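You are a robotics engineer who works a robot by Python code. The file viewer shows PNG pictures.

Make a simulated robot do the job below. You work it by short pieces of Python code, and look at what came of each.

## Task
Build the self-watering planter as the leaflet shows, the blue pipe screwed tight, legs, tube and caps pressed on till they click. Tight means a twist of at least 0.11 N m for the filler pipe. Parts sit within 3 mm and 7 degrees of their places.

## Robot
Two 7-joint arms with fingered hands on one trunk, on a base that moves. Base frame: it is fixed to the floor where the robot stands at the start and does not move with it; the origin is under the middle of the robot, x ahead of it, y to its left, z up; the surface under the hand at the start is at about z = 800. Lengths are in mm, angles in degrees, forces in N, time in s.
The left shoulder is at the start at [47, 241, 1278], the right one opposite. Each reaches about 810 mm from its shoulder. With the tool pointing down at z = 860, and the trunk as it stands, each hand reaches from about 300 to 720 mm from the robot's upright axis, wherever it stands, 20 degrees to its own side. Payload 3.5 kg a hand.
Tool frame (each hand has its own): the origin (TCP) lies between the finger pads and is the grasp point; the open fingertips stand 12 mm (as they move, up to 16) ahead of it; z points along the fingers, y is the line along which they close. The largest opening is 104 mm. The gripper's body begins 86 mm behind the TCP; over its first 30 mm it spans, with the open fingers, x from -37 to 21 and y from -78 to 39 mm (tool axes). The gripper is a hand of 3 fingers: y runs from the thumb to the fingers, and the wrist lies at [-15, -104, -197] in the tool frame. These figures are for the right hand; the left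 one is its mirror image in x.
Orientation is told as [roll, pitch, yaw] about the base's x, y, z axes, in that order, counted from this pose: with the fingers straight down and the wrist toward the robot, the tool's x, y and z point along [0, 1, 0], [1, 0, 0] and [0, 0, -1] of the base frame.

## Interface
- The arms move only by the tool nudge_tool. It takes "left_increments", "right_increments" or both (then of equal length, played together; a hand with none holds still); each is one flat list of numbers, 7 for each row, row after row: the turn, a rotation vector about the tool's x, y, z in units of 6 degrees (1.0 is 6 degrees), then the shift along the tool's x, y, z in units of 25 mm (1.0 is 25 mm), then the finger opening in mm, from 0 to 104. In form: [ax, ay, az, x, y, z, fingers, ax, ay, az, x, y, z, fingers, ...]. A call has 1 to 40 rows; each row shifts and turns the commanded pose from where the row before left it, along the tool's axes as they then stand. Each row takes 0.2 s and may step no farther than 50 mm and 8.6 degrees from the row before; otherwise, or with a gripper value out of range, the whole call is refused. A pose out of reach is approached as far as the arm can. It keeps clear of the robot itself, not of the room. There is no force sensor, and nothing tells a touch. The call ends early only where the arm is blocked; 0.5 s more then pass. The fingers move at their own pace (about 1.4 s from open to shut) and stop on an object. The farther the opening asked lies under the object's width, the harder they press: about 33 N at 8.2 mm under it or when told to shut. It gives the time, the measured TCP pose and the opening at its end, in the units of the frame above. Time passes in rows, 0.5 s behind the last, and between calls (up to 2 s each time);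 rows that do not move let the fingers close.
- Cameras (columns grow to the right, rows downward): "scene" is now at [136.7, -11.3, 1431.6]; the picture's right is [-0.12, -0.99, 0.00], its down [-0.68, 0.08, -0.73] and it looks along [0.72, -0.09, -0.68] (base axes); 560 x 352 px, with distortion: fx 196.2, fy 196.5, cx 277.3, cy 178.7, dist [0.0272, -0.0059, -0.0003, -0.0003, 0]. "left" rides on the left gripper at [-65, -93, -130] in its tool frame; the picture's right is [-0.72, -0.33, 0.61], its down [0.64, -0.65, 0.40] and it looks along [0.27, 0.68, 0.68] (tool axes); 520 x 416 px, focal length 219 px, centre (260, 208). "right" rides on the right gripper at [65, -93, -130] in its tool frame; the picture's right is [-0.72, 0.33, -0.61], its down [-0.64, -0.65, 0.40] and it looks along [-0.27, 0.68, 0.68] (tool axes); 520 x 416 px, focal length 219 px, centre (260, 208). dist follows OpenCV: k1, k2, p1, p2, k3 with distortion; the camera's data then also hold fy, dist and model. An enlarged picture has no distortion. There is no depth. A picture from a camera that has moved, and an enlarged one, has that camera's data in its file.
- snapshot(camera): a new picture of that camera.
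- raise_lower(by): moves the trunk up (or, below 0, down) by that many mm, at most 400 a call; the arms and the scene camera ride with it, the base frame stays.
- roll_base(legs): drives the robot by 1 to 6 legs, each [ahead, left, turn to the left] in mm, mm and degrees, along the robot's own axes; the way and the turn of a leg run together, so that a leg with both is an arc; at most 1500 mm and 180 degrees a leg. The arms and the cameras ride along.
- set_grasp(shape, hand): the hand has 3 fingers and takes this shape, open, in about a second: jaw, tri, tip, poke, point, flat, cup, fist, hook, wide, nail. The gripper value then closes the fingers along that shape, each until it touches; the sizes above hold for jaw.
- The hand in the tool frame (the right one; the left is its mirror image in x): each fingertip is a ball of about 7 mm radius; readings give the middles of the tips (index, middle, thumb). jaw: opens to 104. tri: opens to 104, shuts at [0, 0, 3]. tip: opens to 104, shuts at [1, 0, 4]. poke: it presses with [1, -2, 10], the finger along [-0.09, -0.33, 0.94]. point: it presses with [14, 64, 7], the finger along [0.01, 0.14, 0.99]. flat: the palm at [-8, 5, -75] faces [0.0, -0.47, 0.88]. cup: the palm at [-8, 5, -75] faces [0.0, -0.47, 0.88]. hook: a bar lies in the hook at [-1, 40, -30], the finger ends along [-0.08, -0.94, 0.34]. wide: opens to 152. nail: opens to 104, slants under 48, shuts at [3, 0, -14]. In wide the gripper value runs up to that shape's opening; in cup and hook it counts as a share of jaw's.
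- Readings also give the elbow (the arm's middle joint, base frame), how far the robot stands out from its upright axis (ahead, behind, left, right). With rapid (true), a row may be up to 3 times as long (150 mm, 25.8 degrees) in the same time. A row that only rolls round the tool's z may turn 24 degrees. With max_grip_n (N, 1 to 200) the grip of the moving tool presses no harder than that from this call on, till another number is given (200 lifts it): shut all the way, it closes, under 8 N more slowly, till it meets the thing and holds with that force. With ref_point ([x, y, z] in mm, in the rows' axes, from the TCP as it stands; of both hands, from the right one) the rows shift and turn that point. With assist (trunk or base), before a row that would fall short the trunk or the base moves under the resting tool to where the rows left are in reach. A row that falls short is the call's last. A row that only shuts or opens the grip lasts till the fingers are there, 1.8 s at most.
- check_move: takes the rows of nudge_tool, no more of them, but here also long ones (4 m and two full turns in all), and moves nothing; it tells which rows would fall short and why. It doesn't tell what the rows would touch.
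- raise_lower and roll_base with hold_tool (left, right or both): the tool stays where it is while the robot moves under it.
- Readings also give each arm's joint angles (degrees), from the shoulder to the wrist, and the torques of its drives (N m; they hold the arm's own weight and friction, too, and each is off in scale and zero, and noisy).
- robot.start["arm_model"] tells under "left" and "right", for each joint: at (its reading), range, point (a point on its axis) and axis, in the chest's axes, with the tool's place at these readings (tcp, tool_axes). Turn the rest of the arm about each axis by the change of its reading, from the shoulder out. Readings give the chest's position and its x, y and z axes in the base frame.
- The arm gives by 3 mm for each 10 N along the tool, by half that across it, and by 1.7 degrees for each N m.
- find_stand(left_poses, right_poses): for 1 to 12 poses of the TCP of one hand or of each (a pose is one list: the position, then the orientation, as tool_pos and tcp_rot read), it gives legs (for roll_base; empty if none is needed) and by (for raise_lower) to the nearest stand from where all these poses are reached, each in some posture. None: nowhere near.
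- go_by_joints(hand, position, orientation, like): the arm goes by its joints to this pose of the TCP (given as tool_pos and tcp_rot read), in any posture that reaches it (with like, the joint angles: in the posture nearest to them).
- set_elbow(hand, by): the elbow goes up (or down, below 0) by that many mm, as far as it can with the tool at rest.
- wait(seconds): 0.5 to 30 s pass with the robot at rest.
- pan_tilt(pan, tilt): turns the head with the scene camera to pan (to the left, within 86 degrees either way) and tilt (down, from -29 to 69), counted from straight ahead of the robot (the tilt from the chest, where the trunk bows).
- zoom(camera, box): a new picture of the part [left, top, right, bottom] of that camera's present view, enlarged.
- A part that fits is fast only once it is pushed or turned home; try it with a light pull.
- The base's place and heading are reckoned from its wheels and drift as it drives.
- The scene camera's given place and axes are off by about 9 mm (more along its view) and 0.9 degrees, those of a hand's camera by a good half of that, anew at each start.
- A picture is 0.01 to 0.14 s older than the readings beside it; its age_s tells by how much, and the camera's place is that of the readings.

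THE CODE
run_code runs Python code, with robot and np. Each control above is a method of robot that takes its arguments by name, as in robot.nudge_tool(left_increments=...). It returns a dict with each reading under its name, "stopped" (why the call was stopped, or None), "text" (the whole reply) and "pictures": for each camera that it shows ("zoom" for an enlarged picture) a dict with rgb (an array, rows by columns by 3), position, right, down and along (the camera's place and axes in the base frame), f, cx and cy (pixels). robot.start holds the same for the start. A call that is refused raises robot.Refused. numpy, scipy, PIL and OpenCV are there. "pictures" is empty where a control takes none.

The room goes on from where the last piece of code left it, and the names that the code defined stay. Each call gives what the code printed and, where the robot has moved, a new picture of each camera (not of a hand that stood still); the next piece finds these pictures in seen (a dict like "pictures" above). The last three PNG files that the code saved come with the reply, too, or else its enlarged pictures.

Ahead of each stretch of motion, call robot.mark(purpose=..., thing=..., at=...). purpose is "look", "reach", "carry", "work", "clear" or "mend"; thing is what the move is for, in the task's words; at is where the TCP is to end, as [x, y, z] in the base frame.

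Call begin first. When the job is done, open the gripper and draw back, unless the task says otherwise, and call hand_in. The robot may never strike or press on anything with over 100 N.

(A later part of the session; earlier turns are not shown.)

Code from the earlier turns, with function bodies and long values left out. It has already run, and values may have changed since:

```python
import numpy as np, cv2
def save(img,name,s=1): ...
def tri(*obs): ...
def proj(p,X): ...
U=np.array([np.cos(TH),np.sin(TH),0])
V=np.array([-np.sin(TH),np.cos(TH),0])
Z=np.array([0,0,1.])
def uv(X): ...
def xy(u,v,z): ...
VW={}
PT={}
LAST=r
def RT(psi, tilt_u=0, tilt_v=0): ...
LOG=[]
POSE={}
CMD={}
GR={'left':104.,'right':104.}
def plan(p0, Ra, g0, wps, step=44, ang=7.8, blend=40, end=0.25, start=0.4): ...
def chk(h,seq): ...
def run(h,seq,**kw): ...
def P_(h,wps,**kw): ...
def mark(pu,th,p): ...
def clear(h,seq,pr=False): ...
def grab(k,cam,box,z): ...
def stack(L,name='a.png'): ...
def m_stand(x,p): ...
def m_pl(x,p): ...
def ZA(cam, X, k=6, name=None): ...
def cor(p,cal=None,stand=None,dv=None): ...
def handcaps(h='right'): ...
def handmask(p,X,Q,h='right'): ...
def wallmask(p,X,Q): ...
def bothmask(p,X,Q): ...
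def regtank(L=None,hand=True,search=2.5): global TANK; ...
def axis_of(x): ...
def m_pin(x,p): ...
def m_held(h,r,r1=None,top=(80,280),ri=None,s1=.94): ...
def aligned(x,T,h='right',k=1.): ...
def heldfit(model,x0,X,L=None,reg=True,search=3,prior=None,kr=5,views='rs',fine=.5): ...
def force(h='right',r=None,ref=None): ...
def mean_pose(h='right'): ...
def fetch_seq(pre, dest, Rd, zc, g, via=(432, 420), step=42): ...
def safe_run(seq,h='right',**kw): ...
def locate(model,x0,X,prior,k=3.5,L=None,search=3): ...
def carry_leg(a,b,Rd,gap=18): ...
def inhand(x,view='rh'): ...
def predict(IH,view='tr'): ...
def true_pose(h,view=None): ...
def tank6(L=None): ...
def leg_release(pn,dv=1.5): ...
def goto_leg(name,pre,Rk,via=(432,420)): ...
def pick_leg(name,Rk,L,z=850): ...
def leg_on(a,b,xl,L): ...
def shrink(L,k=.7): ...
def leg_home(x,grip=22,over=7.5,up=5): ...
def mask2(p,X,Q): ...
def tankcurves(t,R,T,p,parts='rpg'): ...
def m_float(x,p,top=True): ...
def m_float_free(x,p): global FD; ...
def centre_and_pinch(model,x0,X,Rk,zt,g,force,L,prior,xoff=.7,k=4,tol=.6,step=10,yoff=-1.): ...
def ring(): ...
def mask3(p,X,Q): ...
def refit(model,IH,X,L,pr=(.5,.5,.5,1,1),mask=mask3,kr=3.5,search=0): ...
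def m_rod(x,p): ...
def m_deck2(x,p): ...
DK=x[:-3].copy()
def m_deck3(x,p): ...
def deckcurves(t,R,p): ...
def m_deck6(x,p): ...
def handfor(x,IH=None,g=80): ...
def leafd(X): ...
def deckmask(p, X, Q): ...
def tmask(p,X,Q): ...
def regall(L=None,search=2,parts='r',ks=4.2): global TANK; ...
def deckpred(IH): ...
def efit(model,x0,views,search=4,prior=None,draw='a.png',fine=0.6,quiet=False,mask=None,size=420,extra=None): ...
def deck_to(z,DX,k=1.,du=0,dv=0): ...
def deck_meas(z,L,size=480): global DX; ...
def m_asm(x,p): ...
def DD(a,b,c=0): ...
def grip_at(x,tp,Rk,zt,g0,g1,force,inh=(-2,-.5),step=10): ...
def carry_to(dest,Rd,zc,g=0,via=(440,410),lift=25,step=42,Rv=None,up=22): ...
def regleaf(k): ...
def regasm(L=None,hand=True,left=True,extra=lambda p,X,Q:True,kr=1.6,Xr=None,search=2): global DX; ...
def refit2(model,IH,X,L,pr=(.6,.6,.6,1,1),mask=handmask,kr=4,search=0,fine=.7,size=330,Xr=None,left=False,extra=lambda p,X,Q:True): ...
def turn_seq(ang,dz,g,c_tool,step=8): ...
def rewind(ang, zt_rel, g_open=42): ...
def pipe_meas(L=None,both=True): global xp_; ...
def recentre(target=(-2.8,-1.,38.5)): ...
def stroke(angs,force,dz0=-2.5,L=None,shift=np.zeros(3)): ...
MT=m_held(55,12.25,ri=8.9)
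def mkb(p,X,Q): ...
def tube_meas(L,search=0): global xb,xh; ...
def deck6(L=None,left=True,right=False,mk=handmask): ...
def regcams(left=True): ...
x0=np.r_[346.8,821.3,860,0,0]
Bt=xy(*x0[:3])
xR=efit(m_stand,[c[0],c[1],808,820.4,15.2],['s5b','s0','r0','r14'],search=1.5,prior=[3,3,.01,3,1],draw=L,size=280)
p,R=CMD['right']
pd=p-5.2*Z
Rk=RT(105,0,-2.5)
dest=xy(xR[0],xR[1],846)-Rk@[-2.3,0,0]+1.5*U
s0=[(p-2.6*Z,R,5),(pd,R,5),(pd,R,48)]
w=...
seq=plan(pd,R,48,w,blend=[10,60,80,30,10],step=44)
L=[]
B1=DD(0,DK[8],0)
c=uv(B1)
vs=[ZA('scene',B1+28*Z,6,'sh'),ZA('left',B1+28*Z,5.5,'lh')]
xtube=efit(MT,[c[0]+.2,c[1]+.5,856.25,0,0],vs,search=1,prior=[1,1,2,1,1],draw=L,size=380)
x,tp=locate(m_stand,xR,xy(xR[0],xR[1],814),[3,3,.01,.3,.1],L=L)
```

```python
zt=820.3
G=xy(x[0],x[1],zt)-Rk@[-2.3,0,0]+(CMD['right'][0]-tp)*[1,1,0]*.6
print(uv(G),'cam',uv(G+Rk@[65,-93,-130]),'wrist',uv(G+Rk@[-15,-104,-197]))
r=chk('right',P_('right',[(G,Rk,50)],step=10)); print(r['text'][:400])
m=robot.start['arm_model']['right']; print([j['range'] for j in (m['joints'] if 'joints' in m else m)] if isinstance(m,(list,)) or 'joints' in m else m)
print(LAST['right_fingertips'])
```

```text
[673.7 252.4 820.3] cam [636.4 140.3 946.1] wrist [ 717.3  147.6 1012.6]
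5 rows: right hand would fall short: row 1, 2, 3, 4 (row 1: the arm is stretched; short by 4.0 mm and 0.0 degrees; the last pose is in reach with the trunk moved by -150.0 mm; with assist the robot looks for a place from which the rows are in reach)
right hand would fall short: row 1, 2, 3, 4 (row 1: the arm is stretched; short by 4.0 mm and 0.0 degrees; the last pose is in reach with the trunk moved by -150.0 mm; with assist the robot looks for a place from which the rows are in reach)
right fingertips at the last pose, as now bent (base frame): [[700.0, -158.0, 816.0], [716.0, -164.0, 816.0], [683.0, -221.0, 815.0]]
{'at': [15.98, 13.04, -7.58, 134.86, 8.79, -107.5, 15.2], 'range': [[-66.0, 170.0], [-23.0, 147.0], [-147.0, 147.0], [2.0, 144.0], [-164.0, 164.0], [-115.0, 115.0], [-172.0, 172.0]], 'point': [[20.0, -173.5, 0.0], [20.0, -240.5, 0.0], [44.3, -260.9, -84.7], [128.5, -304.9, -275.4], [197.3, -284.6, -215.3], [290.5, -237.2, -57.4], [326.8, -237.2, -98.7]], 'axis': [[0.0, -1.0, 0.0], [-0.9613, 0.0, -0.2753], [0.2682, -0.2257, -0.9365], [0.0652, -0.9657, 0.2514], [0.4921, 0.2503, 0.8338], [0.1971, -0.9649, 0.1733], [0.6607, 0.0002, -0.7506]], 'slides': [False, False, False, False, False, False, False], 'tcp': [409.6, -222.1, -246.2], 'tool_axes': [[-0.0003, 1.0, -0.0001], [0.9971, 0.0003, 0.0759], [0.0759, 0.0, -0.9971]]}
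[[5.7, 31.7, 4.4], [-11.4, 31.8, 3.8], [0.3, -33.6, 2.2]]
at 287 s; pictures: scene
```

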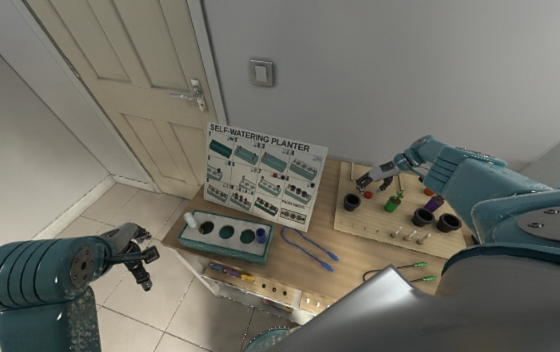

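```python
for k,v in VW.items():
    print(k,v['cam'],uv(v['position']).round(0),round(v['f']),v['rgb'].shape[:2],end=' | ')
print()
print([ (round(l['t']),uv(l['cam'][0]).round(0).tolist()) for l in LOG if l['h']=='left'])
print({k:v for k,v in LAST.items() if 'chest' in k or 'stand' in k})
```

```text
s0 scene [ 117.   71. 1432.] 985 (931, 1421) | l0 left [ 194.  231. 1143.] 766 (995, 1441) | r0 right [ 354.   63. 1134.] 766 (1340, 1222) | zs1 scene [ 117.   71. 1432.] 2118 (700, 1120) | zs2 scene [ 117.   71. 1432.] 2120 (700, 1120) | zs3 scene [ 117.   71. 1432.] 1380 (700, 1120) | zr1 right [ 354.   63. 1134.] 1401 (832, 1040) | zr2 right [ 354.   63. 1134.] 1301 (832, 1040) | zr3 right [ 354.   63. 1134.] 1301 (832, 1040) | zl1 left [ 194.  231. 1143.] 1214 (832, 1040) | zl2 left [ 194.  231. 1143.] 1656 (832, 1040) | zl3 left [ 194.  231. 1143.] 1401 (832, 1040) | s1 scene [ 122.  466. 1424.] 986 (900, 1747) | r1 right [ 346.  526. 1132.] 547 (1033, 845) | l1 left [ 163.  667. 1143.] 657 (770, 788) | s1b scene [ 122.  466. 1424.] 1981 (700, 1120) | r2 right [ 663.  401. 1048.] 766 (983, 1163) | s2 scene [ 122.  466. 1424.] 1181 (881, 1455) | r3 right [669. 496. 992.] 547 (729, 1135) | r4 right [ 666.  482. 1027.] 547 (729, 1135) | s3 scene [ 122.  466. 1424.] 1181 (789, 838) | rf0 right [ 666.  482. 1027.] 1312 (416, 520) | rf1 right [ 666.  482. 1027.] 1312 (416, 520) | lf0 left [ 163.  667. 1143.] 1312 (416, 520) | lf1 left [ 163.  667. 1143.] 1312 (416, 520) | r5 right [667. 500. 998.] 547 (729, 1135) | r6 right [ 670.  499. 1019.] 547 (729, 1135) | s4 scene [ 123.  466. 1424.] 985 (842, 1355) | r7 right [ 719.  521. 1050.] 547 (725, 1135) | r8 right [721. 536. 994.] 547 (725, 1135) | r9 right [ 725.  537. 1012.] 547 (725, 1135) | r10 right [ 724.  530. 1058.]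 438 (622, 1040) | r11 right [ 360.  676. 1034.] 438 (622, 1040) | s5 scene [ 123.  467. 1424.] 985 (673, 1007) | r11b right [ 360.  676. 1034.] 438 (508, 837) | s5b scene [ 123.  467. 1424.] 1186 (666, 1031) | r12 right [ 368.  678. 1001.] 438 (622, 1040) | rL1 right [ 417.  297. 1020.] 656 (416, 520) | s6 scene [ 123.  466. 1423.] 1181 (618, 932) | r13 right [ 417.  297. 1020.] 438 (416, 825) | r13b right [ 417.  297. 1020.] 482 (915, 688) | sL1 scene [ 123.  466. 1423.] 1184 (350, 560) | rg0 right [ 417.  297. 1020.] 1312 (416, 520) | rg1 right [ 417.  297. 1020.] 1312 (416, 520) | rL1g right [418. 297. 980.] 876 (416, 520) | sL1g scene [ 123.  467. 1423.] 1182 (350, 560) | rh right [ 286.  719. 1028.] 986 (416, 520) | sh scene [ 120.  463. 1440.] 1184 (350, 560) | ts scene [ 120.  463. 1440.] 907 (350, 560) | tr right [ 286.  719. 1028.] 350 (416, 520) | rp right [634. 144. 970.] 766 (416, 520) | tmp right [ 255.  706. 1013.] 1313 (416, 520) | sp scene [ 172.  515. 1242.] 792 (350, 560) | r14 right [ 602.  163. 1018.] 569 (979, 1126) | s7 scene [ 172.  516. 1241.] 790 (787, 949) | tl left [ 174.  678. 1139.] 460 (416, 520) | l8 left [ 174.  678. 1139.] 482 (416, 647) | s8 scene [ 120.  463. 1440.] 787 (350, 560) | lh left [ 174.  678. 1139.] 1204 (416, 520) | sT scene [ 119.  463. 1440.] 1179 (350, 560) | rT right [ 246.  569. 1019.] 1314 (416, 520) | rb right [ 284.  718. 1077.] 1314 (416, 520) | sb scene [ 120.  464. 1438.] 1182 (350, 560) | lb left [ 175.  679. 1140.] 1312 (416, 520) | sR scene [ 120.  464. 1438.] 1181 (350, 560) | 
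[(5, [183.0, 779.0, 1013.0]), (152, [188.0, 783.0, 808.0]), (167, [188.0, 782.0, 917.0]), (171, [187.0, 783.0, 1002.0])]
{'stands out': [471.0, 240.0, 314.0, 741.0], 'chest position': [269.4, 330.5, 1295.8], 'chest axes': [[0.9857, 0.1549, -0.067], [-0.1552, 0.9879, 0.0001], [0.0662, 0.0103, 0.9978]]}
at 287 s; pictures: none, as the robot has not moved
```

```python
L=[]
for k in ['s0','r0','r14','s7','s5b']:
    p=cor(VW[k]); print(k,proj(p,xy(827,29,815)).round(),p['rgb'].shape)
xK=efit(m_stand,[827,29,808,820,18],['s0','r0','r14','s7'],search=3,prior=[3,3,.01,3,1],draw=L,size=280)
xO=efit(m_pl,[757,24,808,865,16.2,18.7],['s0','r0','r14','s7'],search=3,prior=[3,3,.01,3,1,1],draw=L,size=280)
stack(L)
p=cor(VW['r14']); im=p['rgb'].copy()
def drawline(im,p,A,B,col):
    Q=proj(p,np.linspace(A,B,30))
    for q in Q:
        if np.all(abs(q)<5000): cv2.circle(im,(int(q[0]),int(q[1])),1,col,-1)
for u_ in (866,):
    drawline(im,p,xy(u_,-100,800),xy(u_,400,800),(255,255,0))
save(im,'b.png')
p=cor(VW['s0']); im=p['rgb'].copy(); drawline(im,p,xy(866,-200,800),xy(866,400,800),(255,255,0)); save(im[200:700,700:1421],'c.png',1.6)
```

```text
s0 [1246.  430.] (931, 1421, 3)
r0 [1106.  848.] (1340, 1222, 3)
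r14 [865. 968.] (979, 1126, 3)
s7 [1256.  436.] (787, 949, 3)
s5b [682. 182.] (666, 1031, 3)
[826.17  30.14 808.   820.14  17.63] ['35/72 0.24', '0/72 9.00', '33/39 0.16', '0/0 9.00']
[759.3   24.16 808.   863.91  16.5   17.99] ['15/72 0.19', '0/72 9.00', '0/0 9.00', '0/0 9.00']
at 287 s; pictures: a.png, b.png, c.png
```

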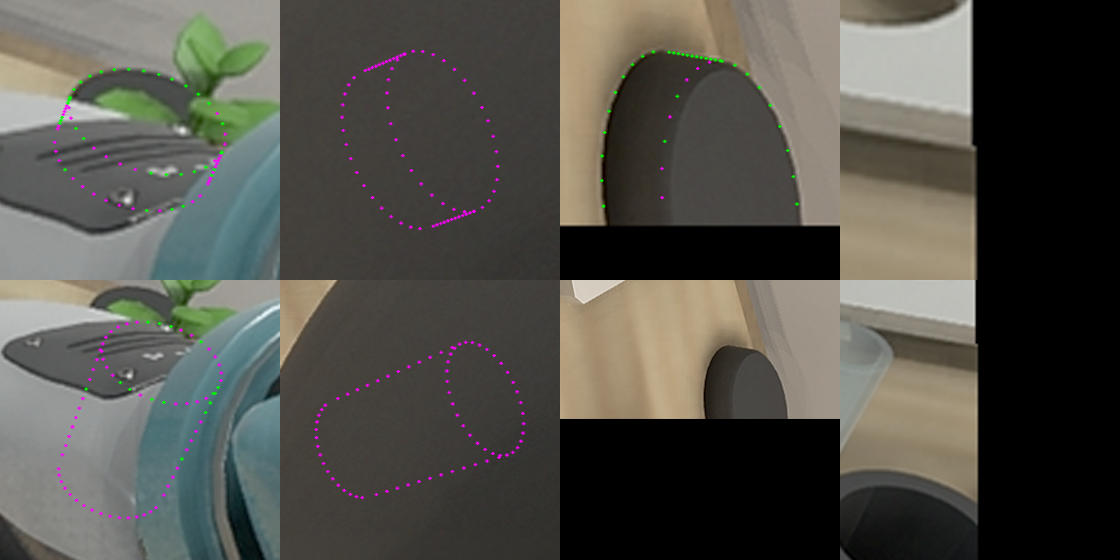

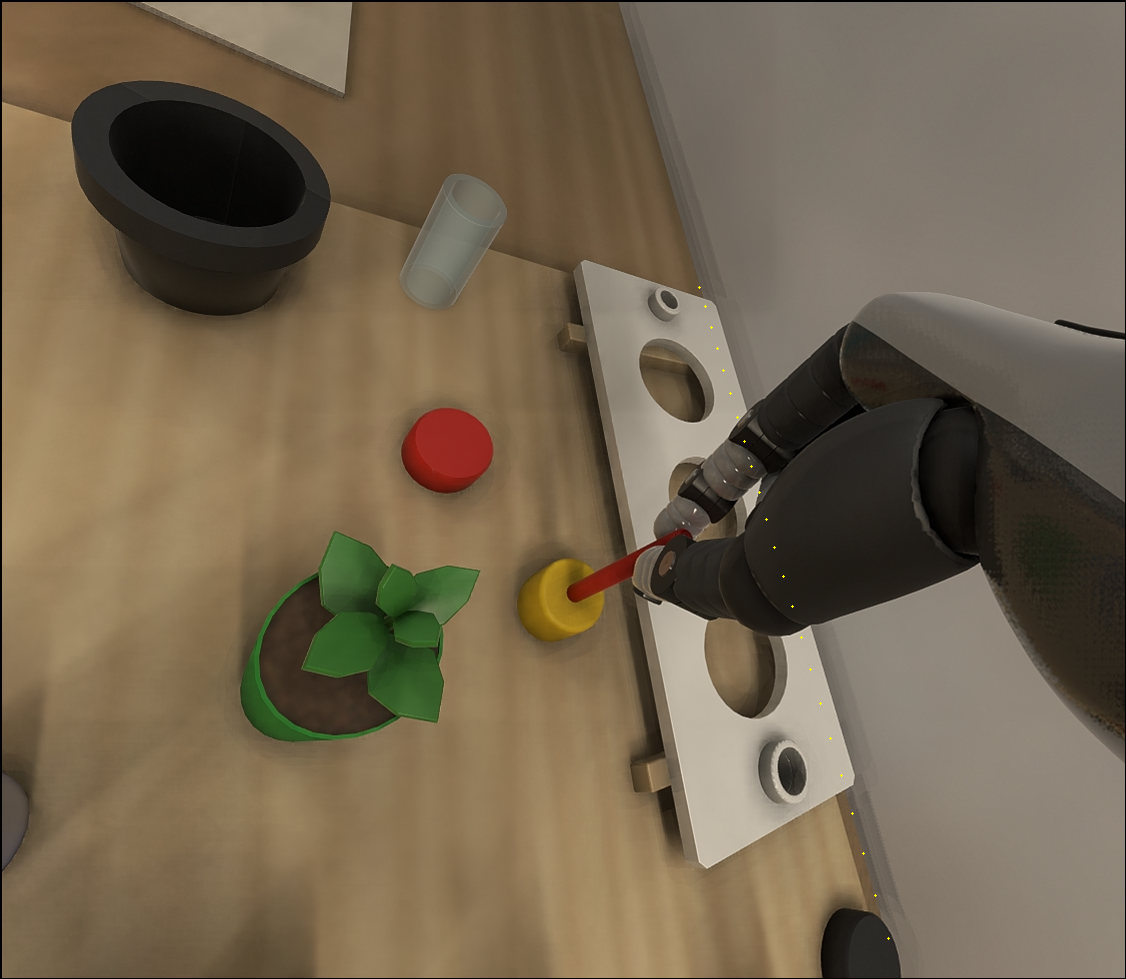

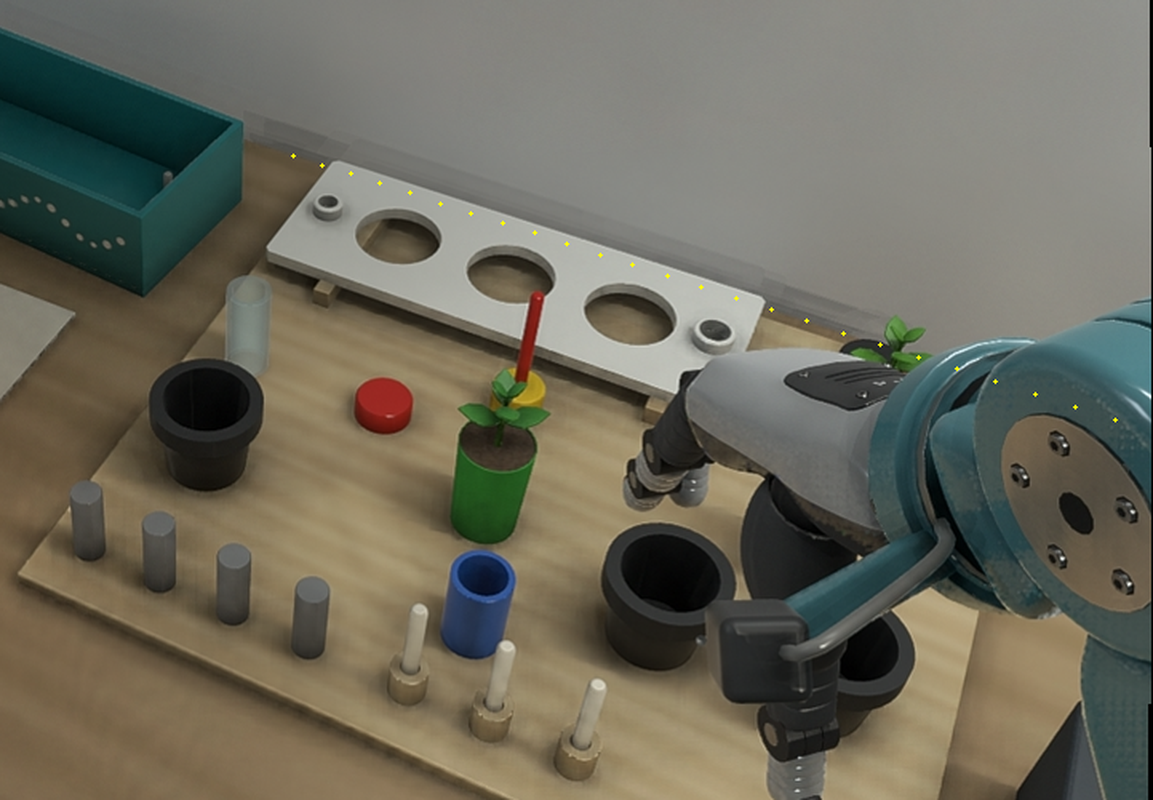

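```python
a=ZA('right',xy(630,180,875),2.5,'rG'); b=ZA('scene',xy(630,180,875),6,'sG')
save(a['rgb'],'a.png',2); save(b['rgb'],'b.png',2)
p=cor(VW['s0']); q=proj(p,xy(630,180,880)).astype(int); print(q); save(p['rgb'][q[1]-70:q[1]+70,q[0]-70:q[0]+70],'c.png',6)
```

```text
[1014  465]
at 287 s; pictures: a.png, b.png, c.png
```

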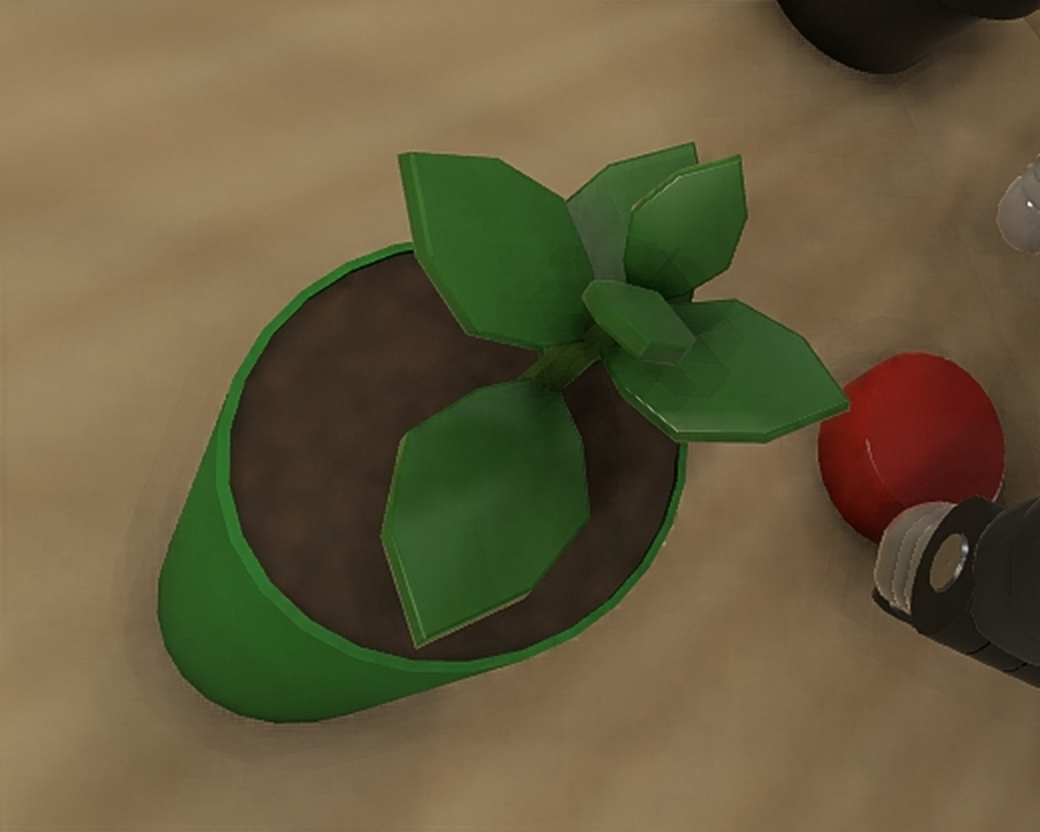

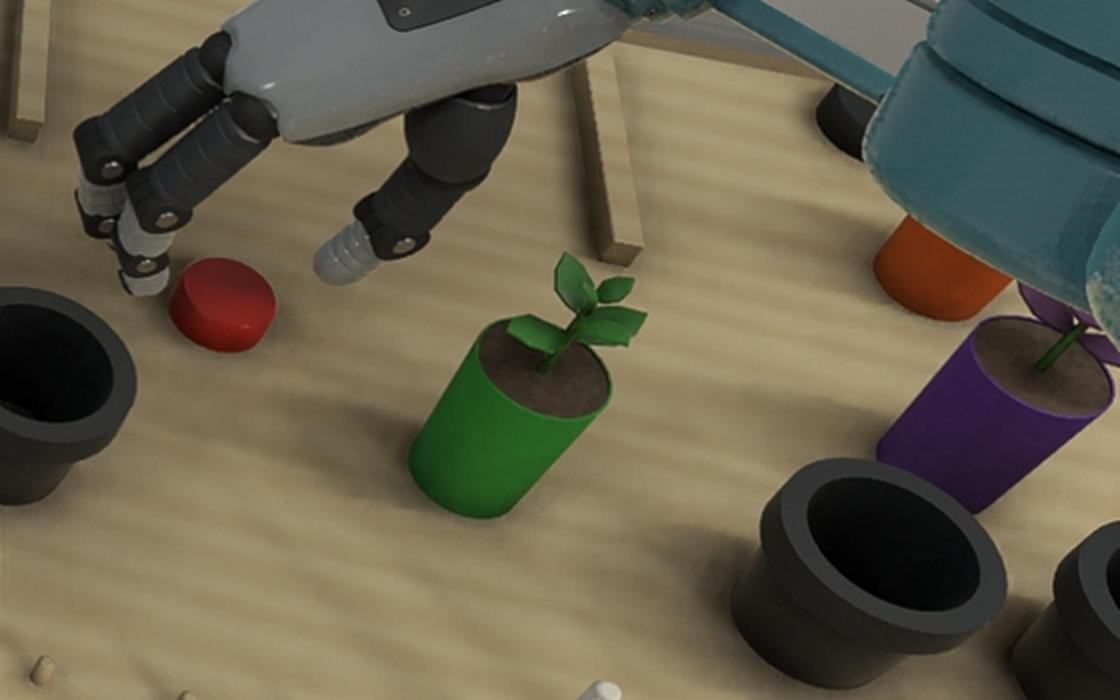

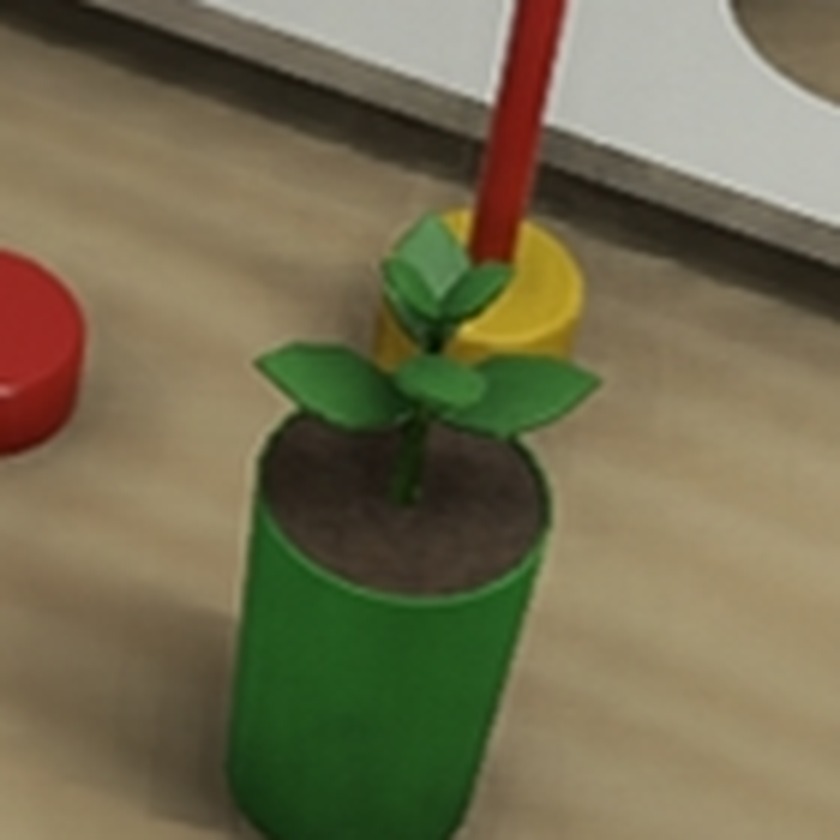

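```python
s0_=cor(VW['s0']); f=lambda x,y:(q[0]-70+x/6,q[1]-70+y/6)
tips=[tri((a,850/2,405/2),(s0_,*f(430,215))), tri((a,695/2,143/2),(s0_,*f(255,362))), tri((a,420/2,645/2),(s0_,*f(603,381))), tri((a,740/2,157/2),(s0_,*f(385,263)))]
for X,e in tips: print(uv(X),e)
xG=efit(m_pl,[630,180,808,865,16.2,18.7],[a,b,'s0'],search=3,prior=[3,3,.01,3,1,1],draw='a.png',size=330)
def hand_clear(p,R,pts):
    out=[]
    for (A,B,r_) in handcaps('right'):
        S=np.linspace(p+R@A,p+R@B,12); out.append(round(float(min(np.linalg.norm(S-X,axis=1).min() for X in pts)-r_)))
    return out
pts=[X for X,e in tips]+[xy(xG[0]+18.7*np.cos(t),xG[1]+18.7*np.sin(t),865) for t in np.linspace(0,6.28,16)]
for ps in (88,92,95):
    Rk2=RT(ps,0,-2.5); G=xy(x[0],x[1],zt)-Rk2@[-2.3,0,0]+(CMD['right'][0]-tp)*[1,1,0]*.6
    print(ps,hand_clear(G,Rk2,pts)); chk('right',P_('right',[(G+16*Z,Rk2,50),(G,Rk2,50)],step=10,blend=[3]))
```

```text
[644.6 187.4 900.5] [0.1, 0.1]
[620.6 200.1 889.4] [0.1, 0.1]
[637.8 160.4 889.8] [0.2, 0.2]
[626.1 187.5 908.4] [0.2, 0.2]
[629.93 180.72 808.   865.91  15.93  18.76] ['39/72 0.26', '52/72 0.23', '57/72 0.22']
88 [33, 21, 18, 19, 26, 22, 46, 96, 96, 87, 102, 102, 94]
6 rows: every row is in reach
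92 [35, 23, 20, 21, 27, 25, 48, 95, 95, 86, 102, 102, 93]
6 rows: every row is in reach
95 [36, 25, 22, 22, 29, 27, 49, 94, 94, 85, 101, 101, 93]
6 rows: every row is in reach
at 287 s; pictures: scene, a.png
```

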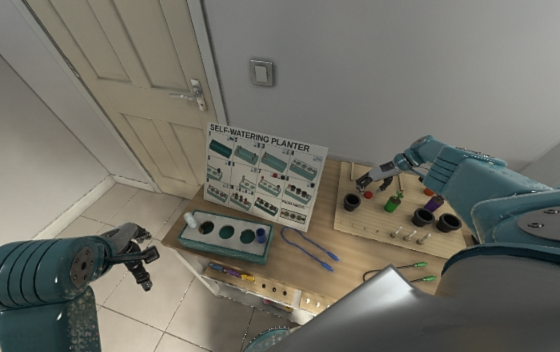

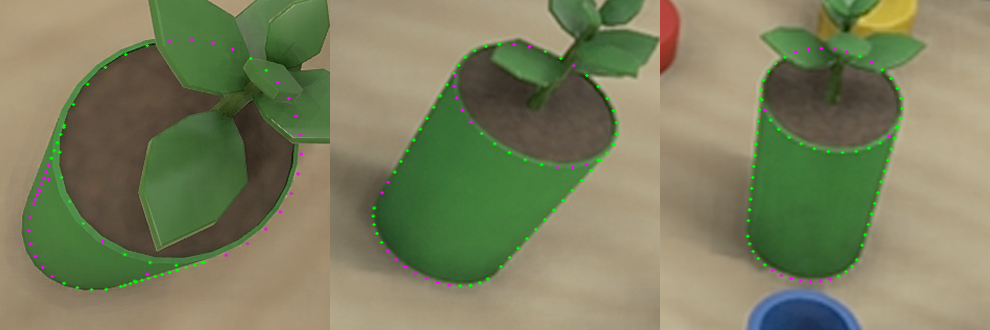

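```python
Rk=RT(92,0,-2.5); zt=821.8
G=xy(x[0],x[1],zt)-Rk@[-2.3,0,0]+(CMD['right'][0]-tp)*[1,1,0]*.6
mark('reach','red cap',G); run('right',P_('right',[(G+16*Z,Rk,50),(G,Rk,50)],step=10,blend=[3]))
L=[]; x,tp=locate(m_stand,xR,xy(xR[0],xR[1],814),[3,3,.01,.3,.1],L=L); print(uv(tp),Rk.T@(xy(x[0],x[1],814)-tp),LAST['right_fingertips']); stack(L)
```

```text
right t 288.8 stopped None uvz [672.9 255.1 822.2] rd [674.3 255.3 822.2] cmd-meas [ 0.7 -2.2 -0.4] [ 0.13 -0.27 -0.32] psi 92.3 w 50.0 elbow [ 452.1  155.9 1157.3] q [31.3, 61.1, -48.1, 30.9, 134.8, -66.2, -109.2] chest z 1292.9
[674.65 255.36 808.   819.99  15.24] ['26/48 0.22']
[673.5 254.5 821.9] [-1.14745826  0.50126109  7.92543149] [[5.7, 31.7, 4.4], [-11.4, 31.8, 3.8], [0.3, -33.6, 2.2]]
at 289 s; pictures: scene, right, a.png
```

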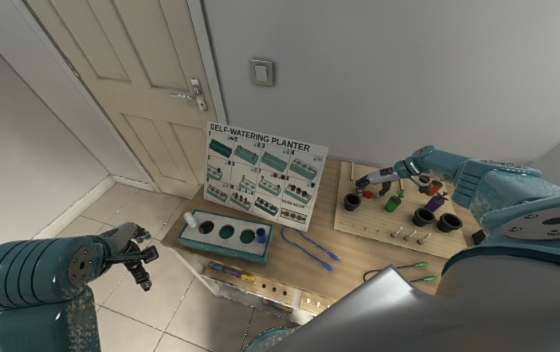

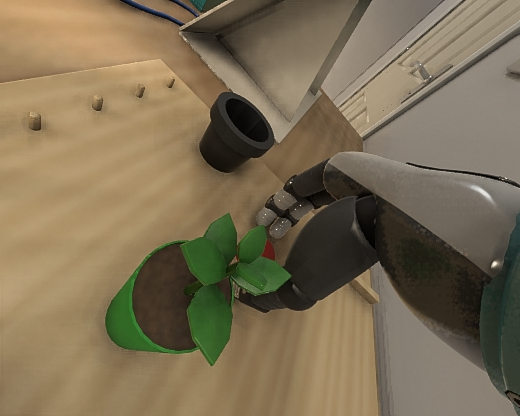

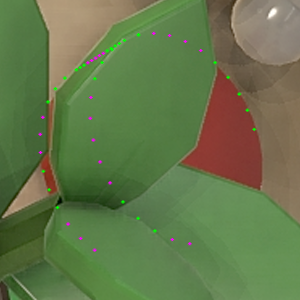

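```python
p,R=CMD['right']; G=p-2.3*Z-0.7*U
run('right',[(G,R,50),(G,R,10)],max_grip_n=22); print(LAST['right_fingertips'])
b=ZA('scene',xy(674,254,822),6,'sh'); save(b['rgb'][90:260,170:390],'a.png',4)
```

```text
right t 290.4 stopped None uvz [674.4 251.7 821.8] rd [674.5 252.6 822.4] cmd-meas [-1.5  1.2 -2.3] [ 0.61 -0.2  -0.24] psi 92.2 w 18.2 elbow [ 451.8  155.3 1154. ] q [31.7, 61.0, -48.3, 30.3, 134.3, -66.3, -109.2] chest z 1292.9
[[5.8, 14.1, 3.5], [-11.4, 13.9, 4.4], [0.1, -23.2, 2.4]]
at 290 s; pictures: scene, right, a.png
```

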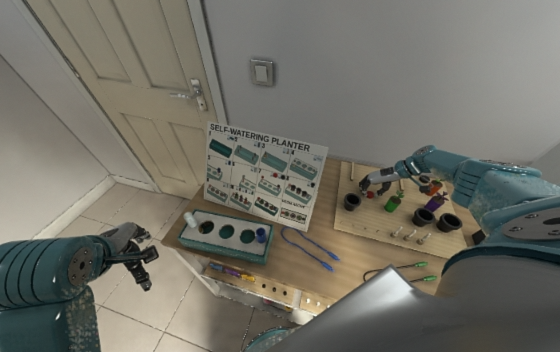

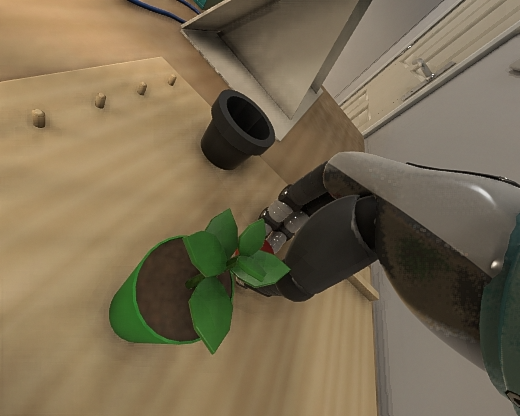

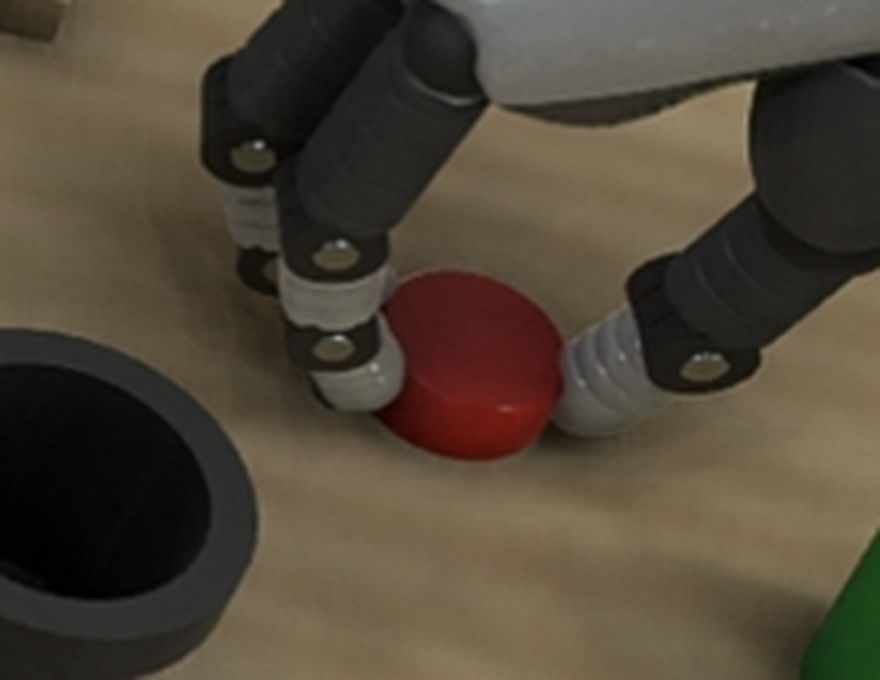

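```python
MR=m_held(12.2,15.2,top=(60,300))
xc=efit(MR,[674,249,808,0,0],[b],search=4,prior=[6,6,.3,2,2],mask=handmask,draw='b.png',size=330)
t=mean_pose(); p,R=CMD['right']; ih=POSE['right'][1].T@(xy(*xc[:3])-t); print(ih)
Rd=RT(105,0,-2.5); TT1=xy(xtube[0]-.45,xtube[1]-.5,911.0)
dest=TT1+16*Z-Rd@ih+3*U
w=[(p+45*Z,R,10),(xy(655,275,915),R,10),(xy(440,350,950),RT(96,0,-2.5),10),(xy(375,600,952),RT(100,0,-2.5),10),(dest+8*Z,Rd,10),(dest,Rd,10)]
seq=P_('right',w,blend=[12,25,80,60,7],step=42,start=.25)
clear('right',seq,pr=True); r=chk('right',seq)
```

```text
[675.74 249.   807.99   0.99   0.36] ['32/37 0.17']
[-1.67209519 -3.79191984 13.0842583 ]
[672.9 252.9 829.9] [257, 283, 210, 306, 323]
[672.9 252.9 854.8] [247, 275, 201, 303, 321]
[663.5 264.5 890.9] [221, 249, 175, 288, 307]
[638.1 280.7 917.3] [187, 217, 142, 270, 288]
[599.4 294.4 924. ] [157, 189, 115, 262, 270]
[560.7 307.9 930.4] [132, 166, 97, 259, 258]
[521.9 321.4 936.7] [116, 150, 94, 261, 252]
[484.3 338.  942.7] [109, 139, 104, 266, 249]
[452.5 364.1 947.3] [104, 128, 117, 264, 242]
[430.  398.8 949.9] [102, 116, 130, 256, 228]
[417.1 438.2 950.7] [106, 107, 144, 243, 211]
[406.6 478.5 951. ] [117, 111, 155, 234, 199]
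[396.1 518.7 951.3] [128, 122, 167, 231, 194]
[385.8 559.  951.6] [139, 132, 178, 235, 198]
[377.1 599.6 951.6] [149, 142, 188, 243, 206]
[370.2 640.6 951.3] [157, 149, 197, 250, 213]
[365.  681.8 950.6] [164, 155, 204, 254, 217]
[359.9 723.1 949.9] [170, 161, 210, 259, 222]
[354.8 764.3 949.2] [176, 167, 217, 263, 227]
[350.7 797.8 948.7] [181, 172, 222, 267, 230]
[348.1 819.6 948.1] [185, 175, 226, 269, 233]
[347.5 823.9 940.2] [181, 171, 223, 266, 229]
min leaflet dist finger,thumb,knuckle,cam,wrist [102 107  94 231 194]
22 rows: every row is in reach
at 290 s; pictures: scene, b.png
```

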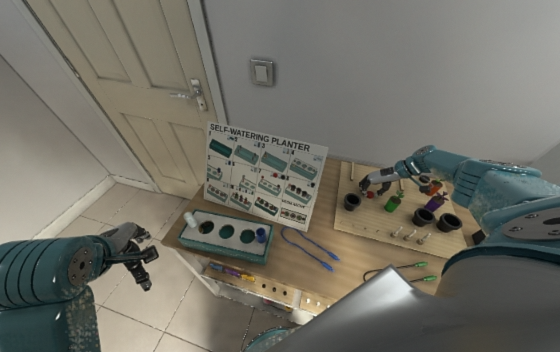

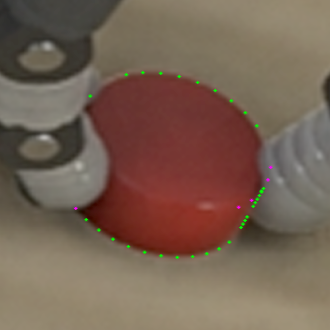

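```python
mark('carry','red cap',dest); run('right',seq[:1]); print(LAST['right_fingertips'])
t=mean_pose(); Bt=t+POSE['right'][1]@ih
b=ZA('scene',Bt+6*Z,6,'sh'); xc=efit(MR,[*uv(Bt),0,0],[b],search=2,prior=[1,2,2,3,3],mask=handmask,draw='b.png',size=330); print(uv(Bt))
```

```text
right t 291.1 stopped None uvz [672.9 253.2 827.8] rd [673.5 254.1 828.2] cmd-meas [ 0.  -0.3  2.1] [ 0.26 -0.32 -0.45] psi 92.4 w 17.9 elbow [ 449.8  146.  1161.4] q [29.7, 63.2, -47.5, 34.9, 135.1, -65.0, -107.5] chest z 1294.0
[[6.5, 13.3, 3.5], [-11.4, 13.9, 4.4], [0.1, -23.2, 2.4]]
[674.51 251.77 813.82   0.6   -1.32] ['34/38 0.17']
[674.7 250.5 815.5]
at 291 s; pictures: scene, right, b.png
```

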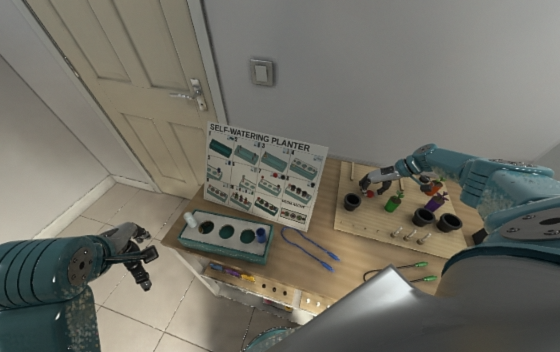

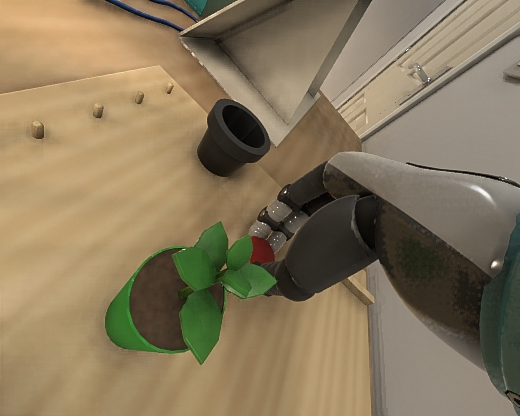

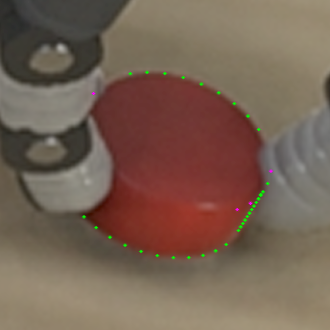

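```python
run('right',seq[1:]); print(LAST['right_fingertips'])
L=[]; regasm(None,Xr=B1-40*V); B1=DD(0,DK[8],0)
t,Rm=true_pose('right','tr'); Bt=t+Rm@ih
vs=[ZA('right',Bt-8*Z,4,'rh'),ZA('scene',Bt-12*Z,6,'sh'),ZA('left',Bt-12*Z,5,'lh')]
xc=efit(MR,[*uv(Bt),0,0],vs,search=2,prior=[2,2,2,3,3],mask=handmask,draw=L,size=380); IH=inhand(xc,'tr'); print(IH)
def notbehind(C,r):
    def f(p,X,Q):
        o=p['position']; D=X-o; dist=np.linalg.norm(D,axis=1); D=D/dist[:,None]; ok=np.ones(len(X),bool)
        for c0,c1,r_ in zip(C[0],C[1],r):
            for s in np.linspace(0,1,7):
                c=c0+(c1-c0)*s; tt=(c[2]-o[2])/D[:,2]; P=o+D*tt[:,None]; ok&=~((np.linalg.norm(P-c,axis=1)<r_)&(tt<dist-.5)&(tt>0))
        return ok
    return f
nb=notbehind(([xy(*xc[:3])],[xy(*xc[:3])+12.2*Z]),[16.2])
xtube=efit(MT,[xtube[0]-.3,xtube[1]-.3,856.25,0,0],vs,search=1,prior=[1,1,.5,.5,.5],mask=lambda p,X,Q:handmask(p,X,Q)&nb(p,X,Q),draw=L,size=380)
TT1=xy(*xtube[:3])+55*axis_of(xtube); print('tube top',uv(TT1)); stack(L)
```

```text
right t 296.8 stopped None uvz [343.6 824.2 939.2] rd [344.4 825.  938.9] cmd-meas [ 3.9 -0.3  1.1] [ 0.07 -0.12 -0.28] psi 105.3 w 17.8 elbow [ 354.   444.6 1097.7] q [49.1, 0.1, -43.8, 68.4, 43.6, -65.2, -20.5] chest z 1293.3
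[[5.2, 14.1, 3.6], [-13.0, 14.4, 4.7], [0.9, -21.6, 3.1]]
tank/deck [353.06 703.87   3.76 354.19 705.07   3.73] moved [ 0.04 -0.09 -0.    0.04 -0.11  0.06]
hand cam offset [ 0.15  0.95 -0.39]
[346.44 823.41 925.47   0.45  -0.54] ['27/29 0.18', '16/26 0.31', '24/27 0.14']
(array([-2.19800914, -2.94531668, 13.20370105]), array([-0.00276126,  0.03189108, -0.99948754]))
[346.53 820.82 857.05  -0.32  -0.55] ['46/47 0.14', '46/49 0.21', '50/57 0.15']
tube top [346.2 820.3 912. ]
at 297 s; pictures: scene, right, a.png
```

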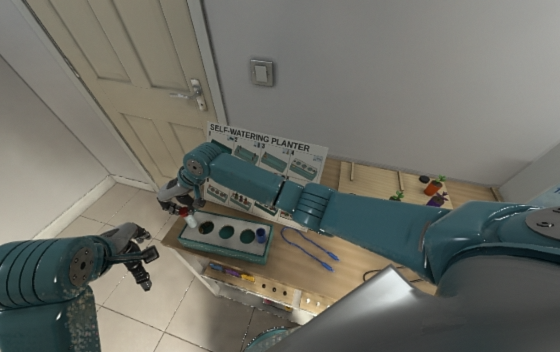

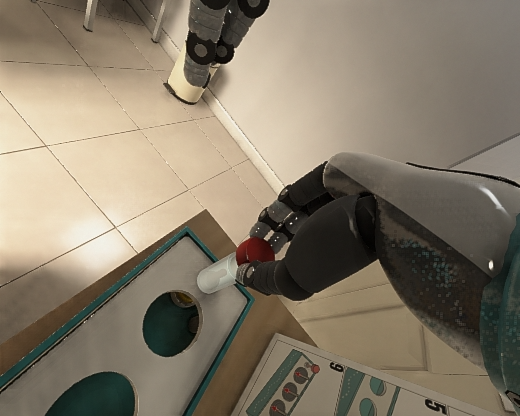

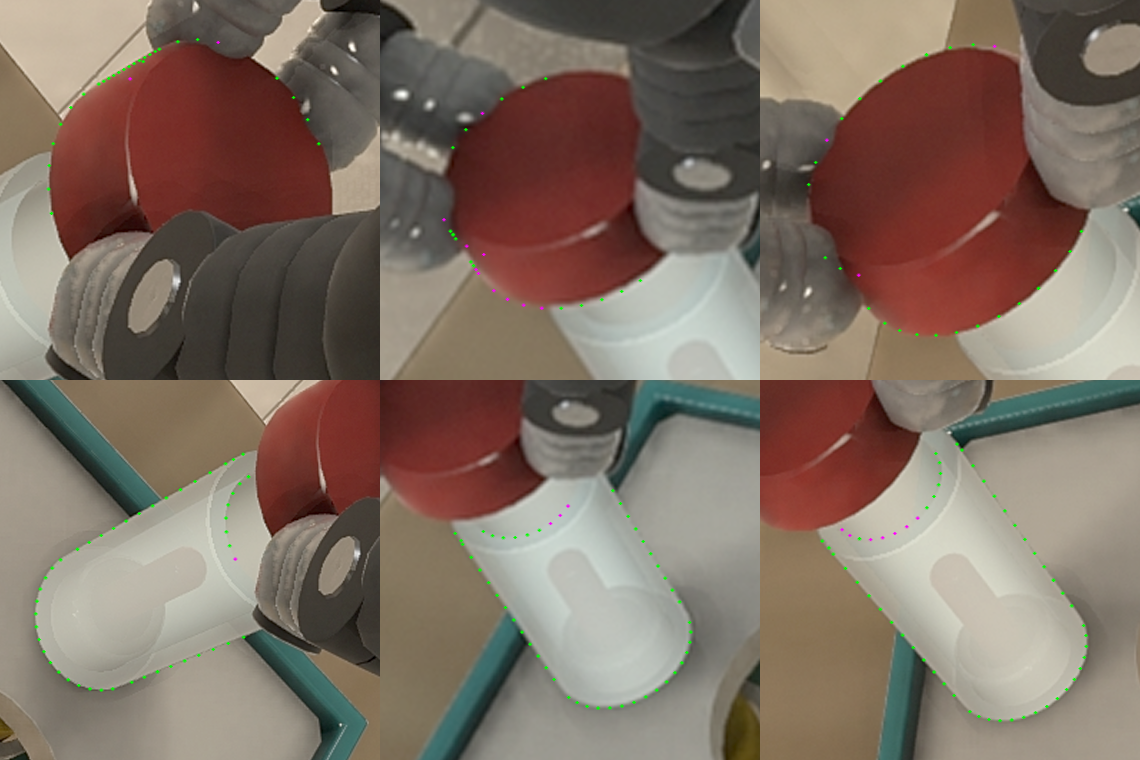

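```python
def reg_on(vs,curves,mask,search=1,L=None):
    out=[]
    for v in vs:
        y=efit(lambda d,p:[c+d[0]*p['right']+d[1]*p['down'] for c in curves(p)],[0,0],[v],search=search,prior=[1.5,1.5],mask=mask,draw=L,quiet=True,size=250)
        w=dict(v); w['position']=v['position']-y[0]*v['right']-y[1]*v['down']; out.append(w); print('  shift',v['cam'],y.round(2),end='')
    print(); return out
def cap_meas(M,MB,xbase,hb,rcap,L,x0=None,search=0,left=True,Xr=None):
    regasm(None,Xr=Xr); x0=predict(IH) if x0 is None else x0; Bt=xy(*x0[:3]); C=xy(xbase[0],xbase[1],xbase[2]+hb*.72)
    vs=[ZA('right',C,4,'rh'),ZA('scene',C,6,'sh')]+([ZA('left',C,5,'lh')] if left else [])
    nb=notbehind(([Bt],[Bt+12.2*Z]),[rcap+1.2])
    vs=reg_on(vs,lambda p:MB(xbase,p),lambda p,X,Q:handmask(p,X,Q)&nb(p,X,Q))
    x=efit(M,x0,vs,search=search,prior=[1,1,1,1.5,1.5],mask=handmask,draw=L,size=380,extra=lambda p:MB(xbase,p)); print(' pred',x0.round(2),'err',(x[:2]-xbase[:2]).round(2),'bottom over top',round(x[2]-xbase[2]-hb,2),'inhand',inhand(x,'tr')[0].round(2)); return x
c=uv(DD(0,DK[8],0)); xtb=np.array([c[0]+.15,c[1]+.5,856.25,0,0])
L=[]; xc=cap_meas(MR,MT,xtb,55,15.2,L,x0=xc,Xr=B1-40*V); IH=inhand(xc,'tr')
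TT1=xy(xtb[0],xtb[1],911.25); p1,R1=aligned(xc,TT1+3*Z,k=.7)
run('right',P_('right',[(p1+4*Z,R1,10),(p1,R1,10)],step=8,blend=[1]))
xc=cap_meas(MR,MT,xtb,55,15.2,L,Xr=B1-40*V); stack(L)
```

```text
tank/deck [353.06 703.86   3.76 354.19 705.07   3.73] moved [-0.   -0.01 -0.    0.   -0.    0.  ]
hand cam offset [ 0.21  0.98 -0.57]
  shift right [-0.14 -0.36]  shift scene [-0.2 -0.3]  shift left [ 0.01 -0.04]
[346.93 823.73 924.84   0.29  -0.57] ['27/28 0.17', '18/26 0.16', '23/26 0.16']
 pred [346.44 823.41 925.47   0.45  -0.54] err [0.08 2.73] bottom over top 13.59 inhand [-2.68 -2.79 13.66]
right t 297.9 stopped None uvz [342.8 822.  928.1] rd [344.  822.  929.1] cmd-meas [ 4.6 -0.7  1.5] [ 0.04 -0.21 -0.59] psi 105.6 w 17.4 elbow [ 353.4  441.6 1093.3] q [48.3, 0.3, -44.1, 67.9, 43.7, -64.4, -21.5] chest z 1293.3
tank/deck [353.04 703.9    3.77 354.18 705.09   3.72] moved [-0.02  0.04  0.01 -0.01  0.02 -0.02]
hand cam offset [ 0.81 -0.53 -0.22]
  shift right [ 0.07 -0.31]  shift scene [-0.21 -0.33]  shift left [-0.05 -0.07]
[347.05 819.98 914.1   -0.53   0.63] ['28/29 0.17', '21/28 0.17', '24/27 0.19']
 pred [346.77 819.94 914.15   0.17  -0.2 ] err [ 0.2  -1.02] bottom over top 2.85 inhand [-2.96 -2.83 13.71]
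at 298 s; pictures: scene, right, a.png
```

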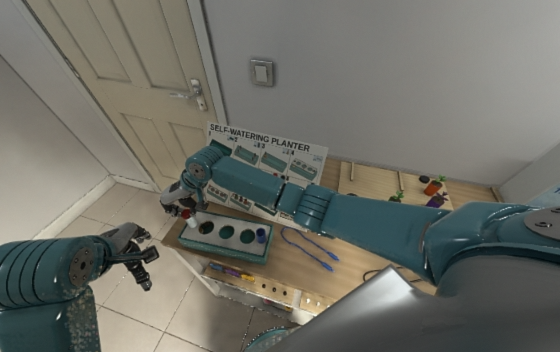

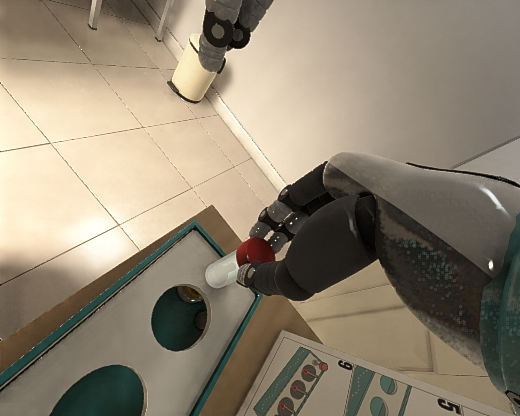

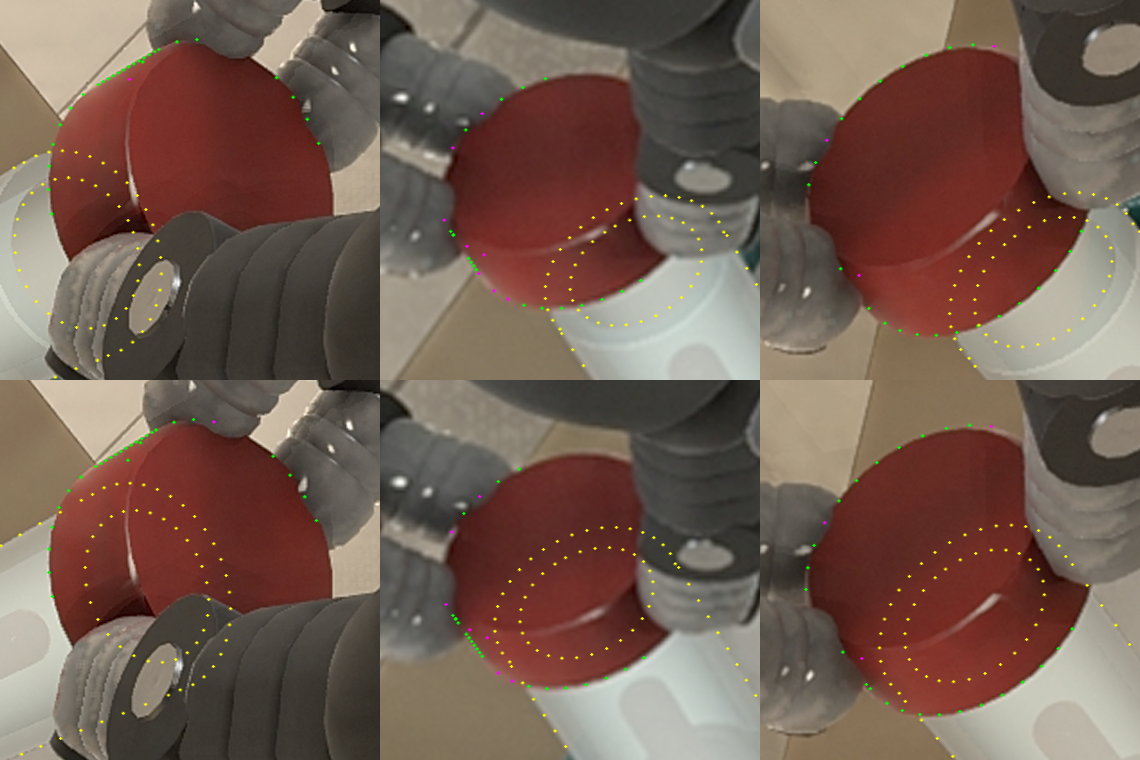

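```python
IH=inhand(xc,'tr'); p,R=CMD['right']; e=(xtb[0]-xc[0])*U+(xtb[1]-xc[1])*V
mark('work','red cap',p-18*Z)
run('right',[(p+e*.9-1*Z,R,10),(p+e*.9-3.5*Z,R,10),(p+e*.9-7*Z,R,10)])
L=[]; xc=cap_meas(MR,MT,xtb,55,15.2,L,Xr=B1-40*V); stack(L); print(LAST['right_fingertips'],LAST['right_joint torques'])
```

```text
right t 298.8 stopped None uvz [343.2 821.6 924.9] rd [343.8 823.1 925.3] cmd-meas [ 4.   0.6 -2.2] [-0.1  -0.22 -0.72] psi 105.7 w 17.4 elbow [ 353.6  442.3 1091.9] q [48.1, 0.2, -44.2, 67.2, 43.8, -63.7, -22.0] chest z 1293.4
tank/deck [353.01 703.89   3.73 354.39 705.25   3.89] moved [-0.03 -0.02 -0.04  0.21  0.16  0.17]
hand cam offset [ 0.48  0.39 -0.66]
  shift right [ 0.08 -0.39]  shift scene [-0.37 -0.19]  shift left [-0.22  0.09]
[347.18 820.37 911.01  -0.03   0.64] ['28/29 0.16', '22/26 0.21', '24/27 0.19']
 pred [347.1  820.58 910.41  -0.52   0.49] err [ 0.33 -0.63] bottom over top -0.24 inhand [-2.98 -3.04 13.1 ]
[[5.2, 14.1, 3.6], [-13.0, 14.4, 4.7], [0.0, -21.9, 3.1]] [9.72, -2.63, 1.09, 3.0, 0.03, 0.15, -0.1]
at 299 s; pictures: scene, right, a.png
```

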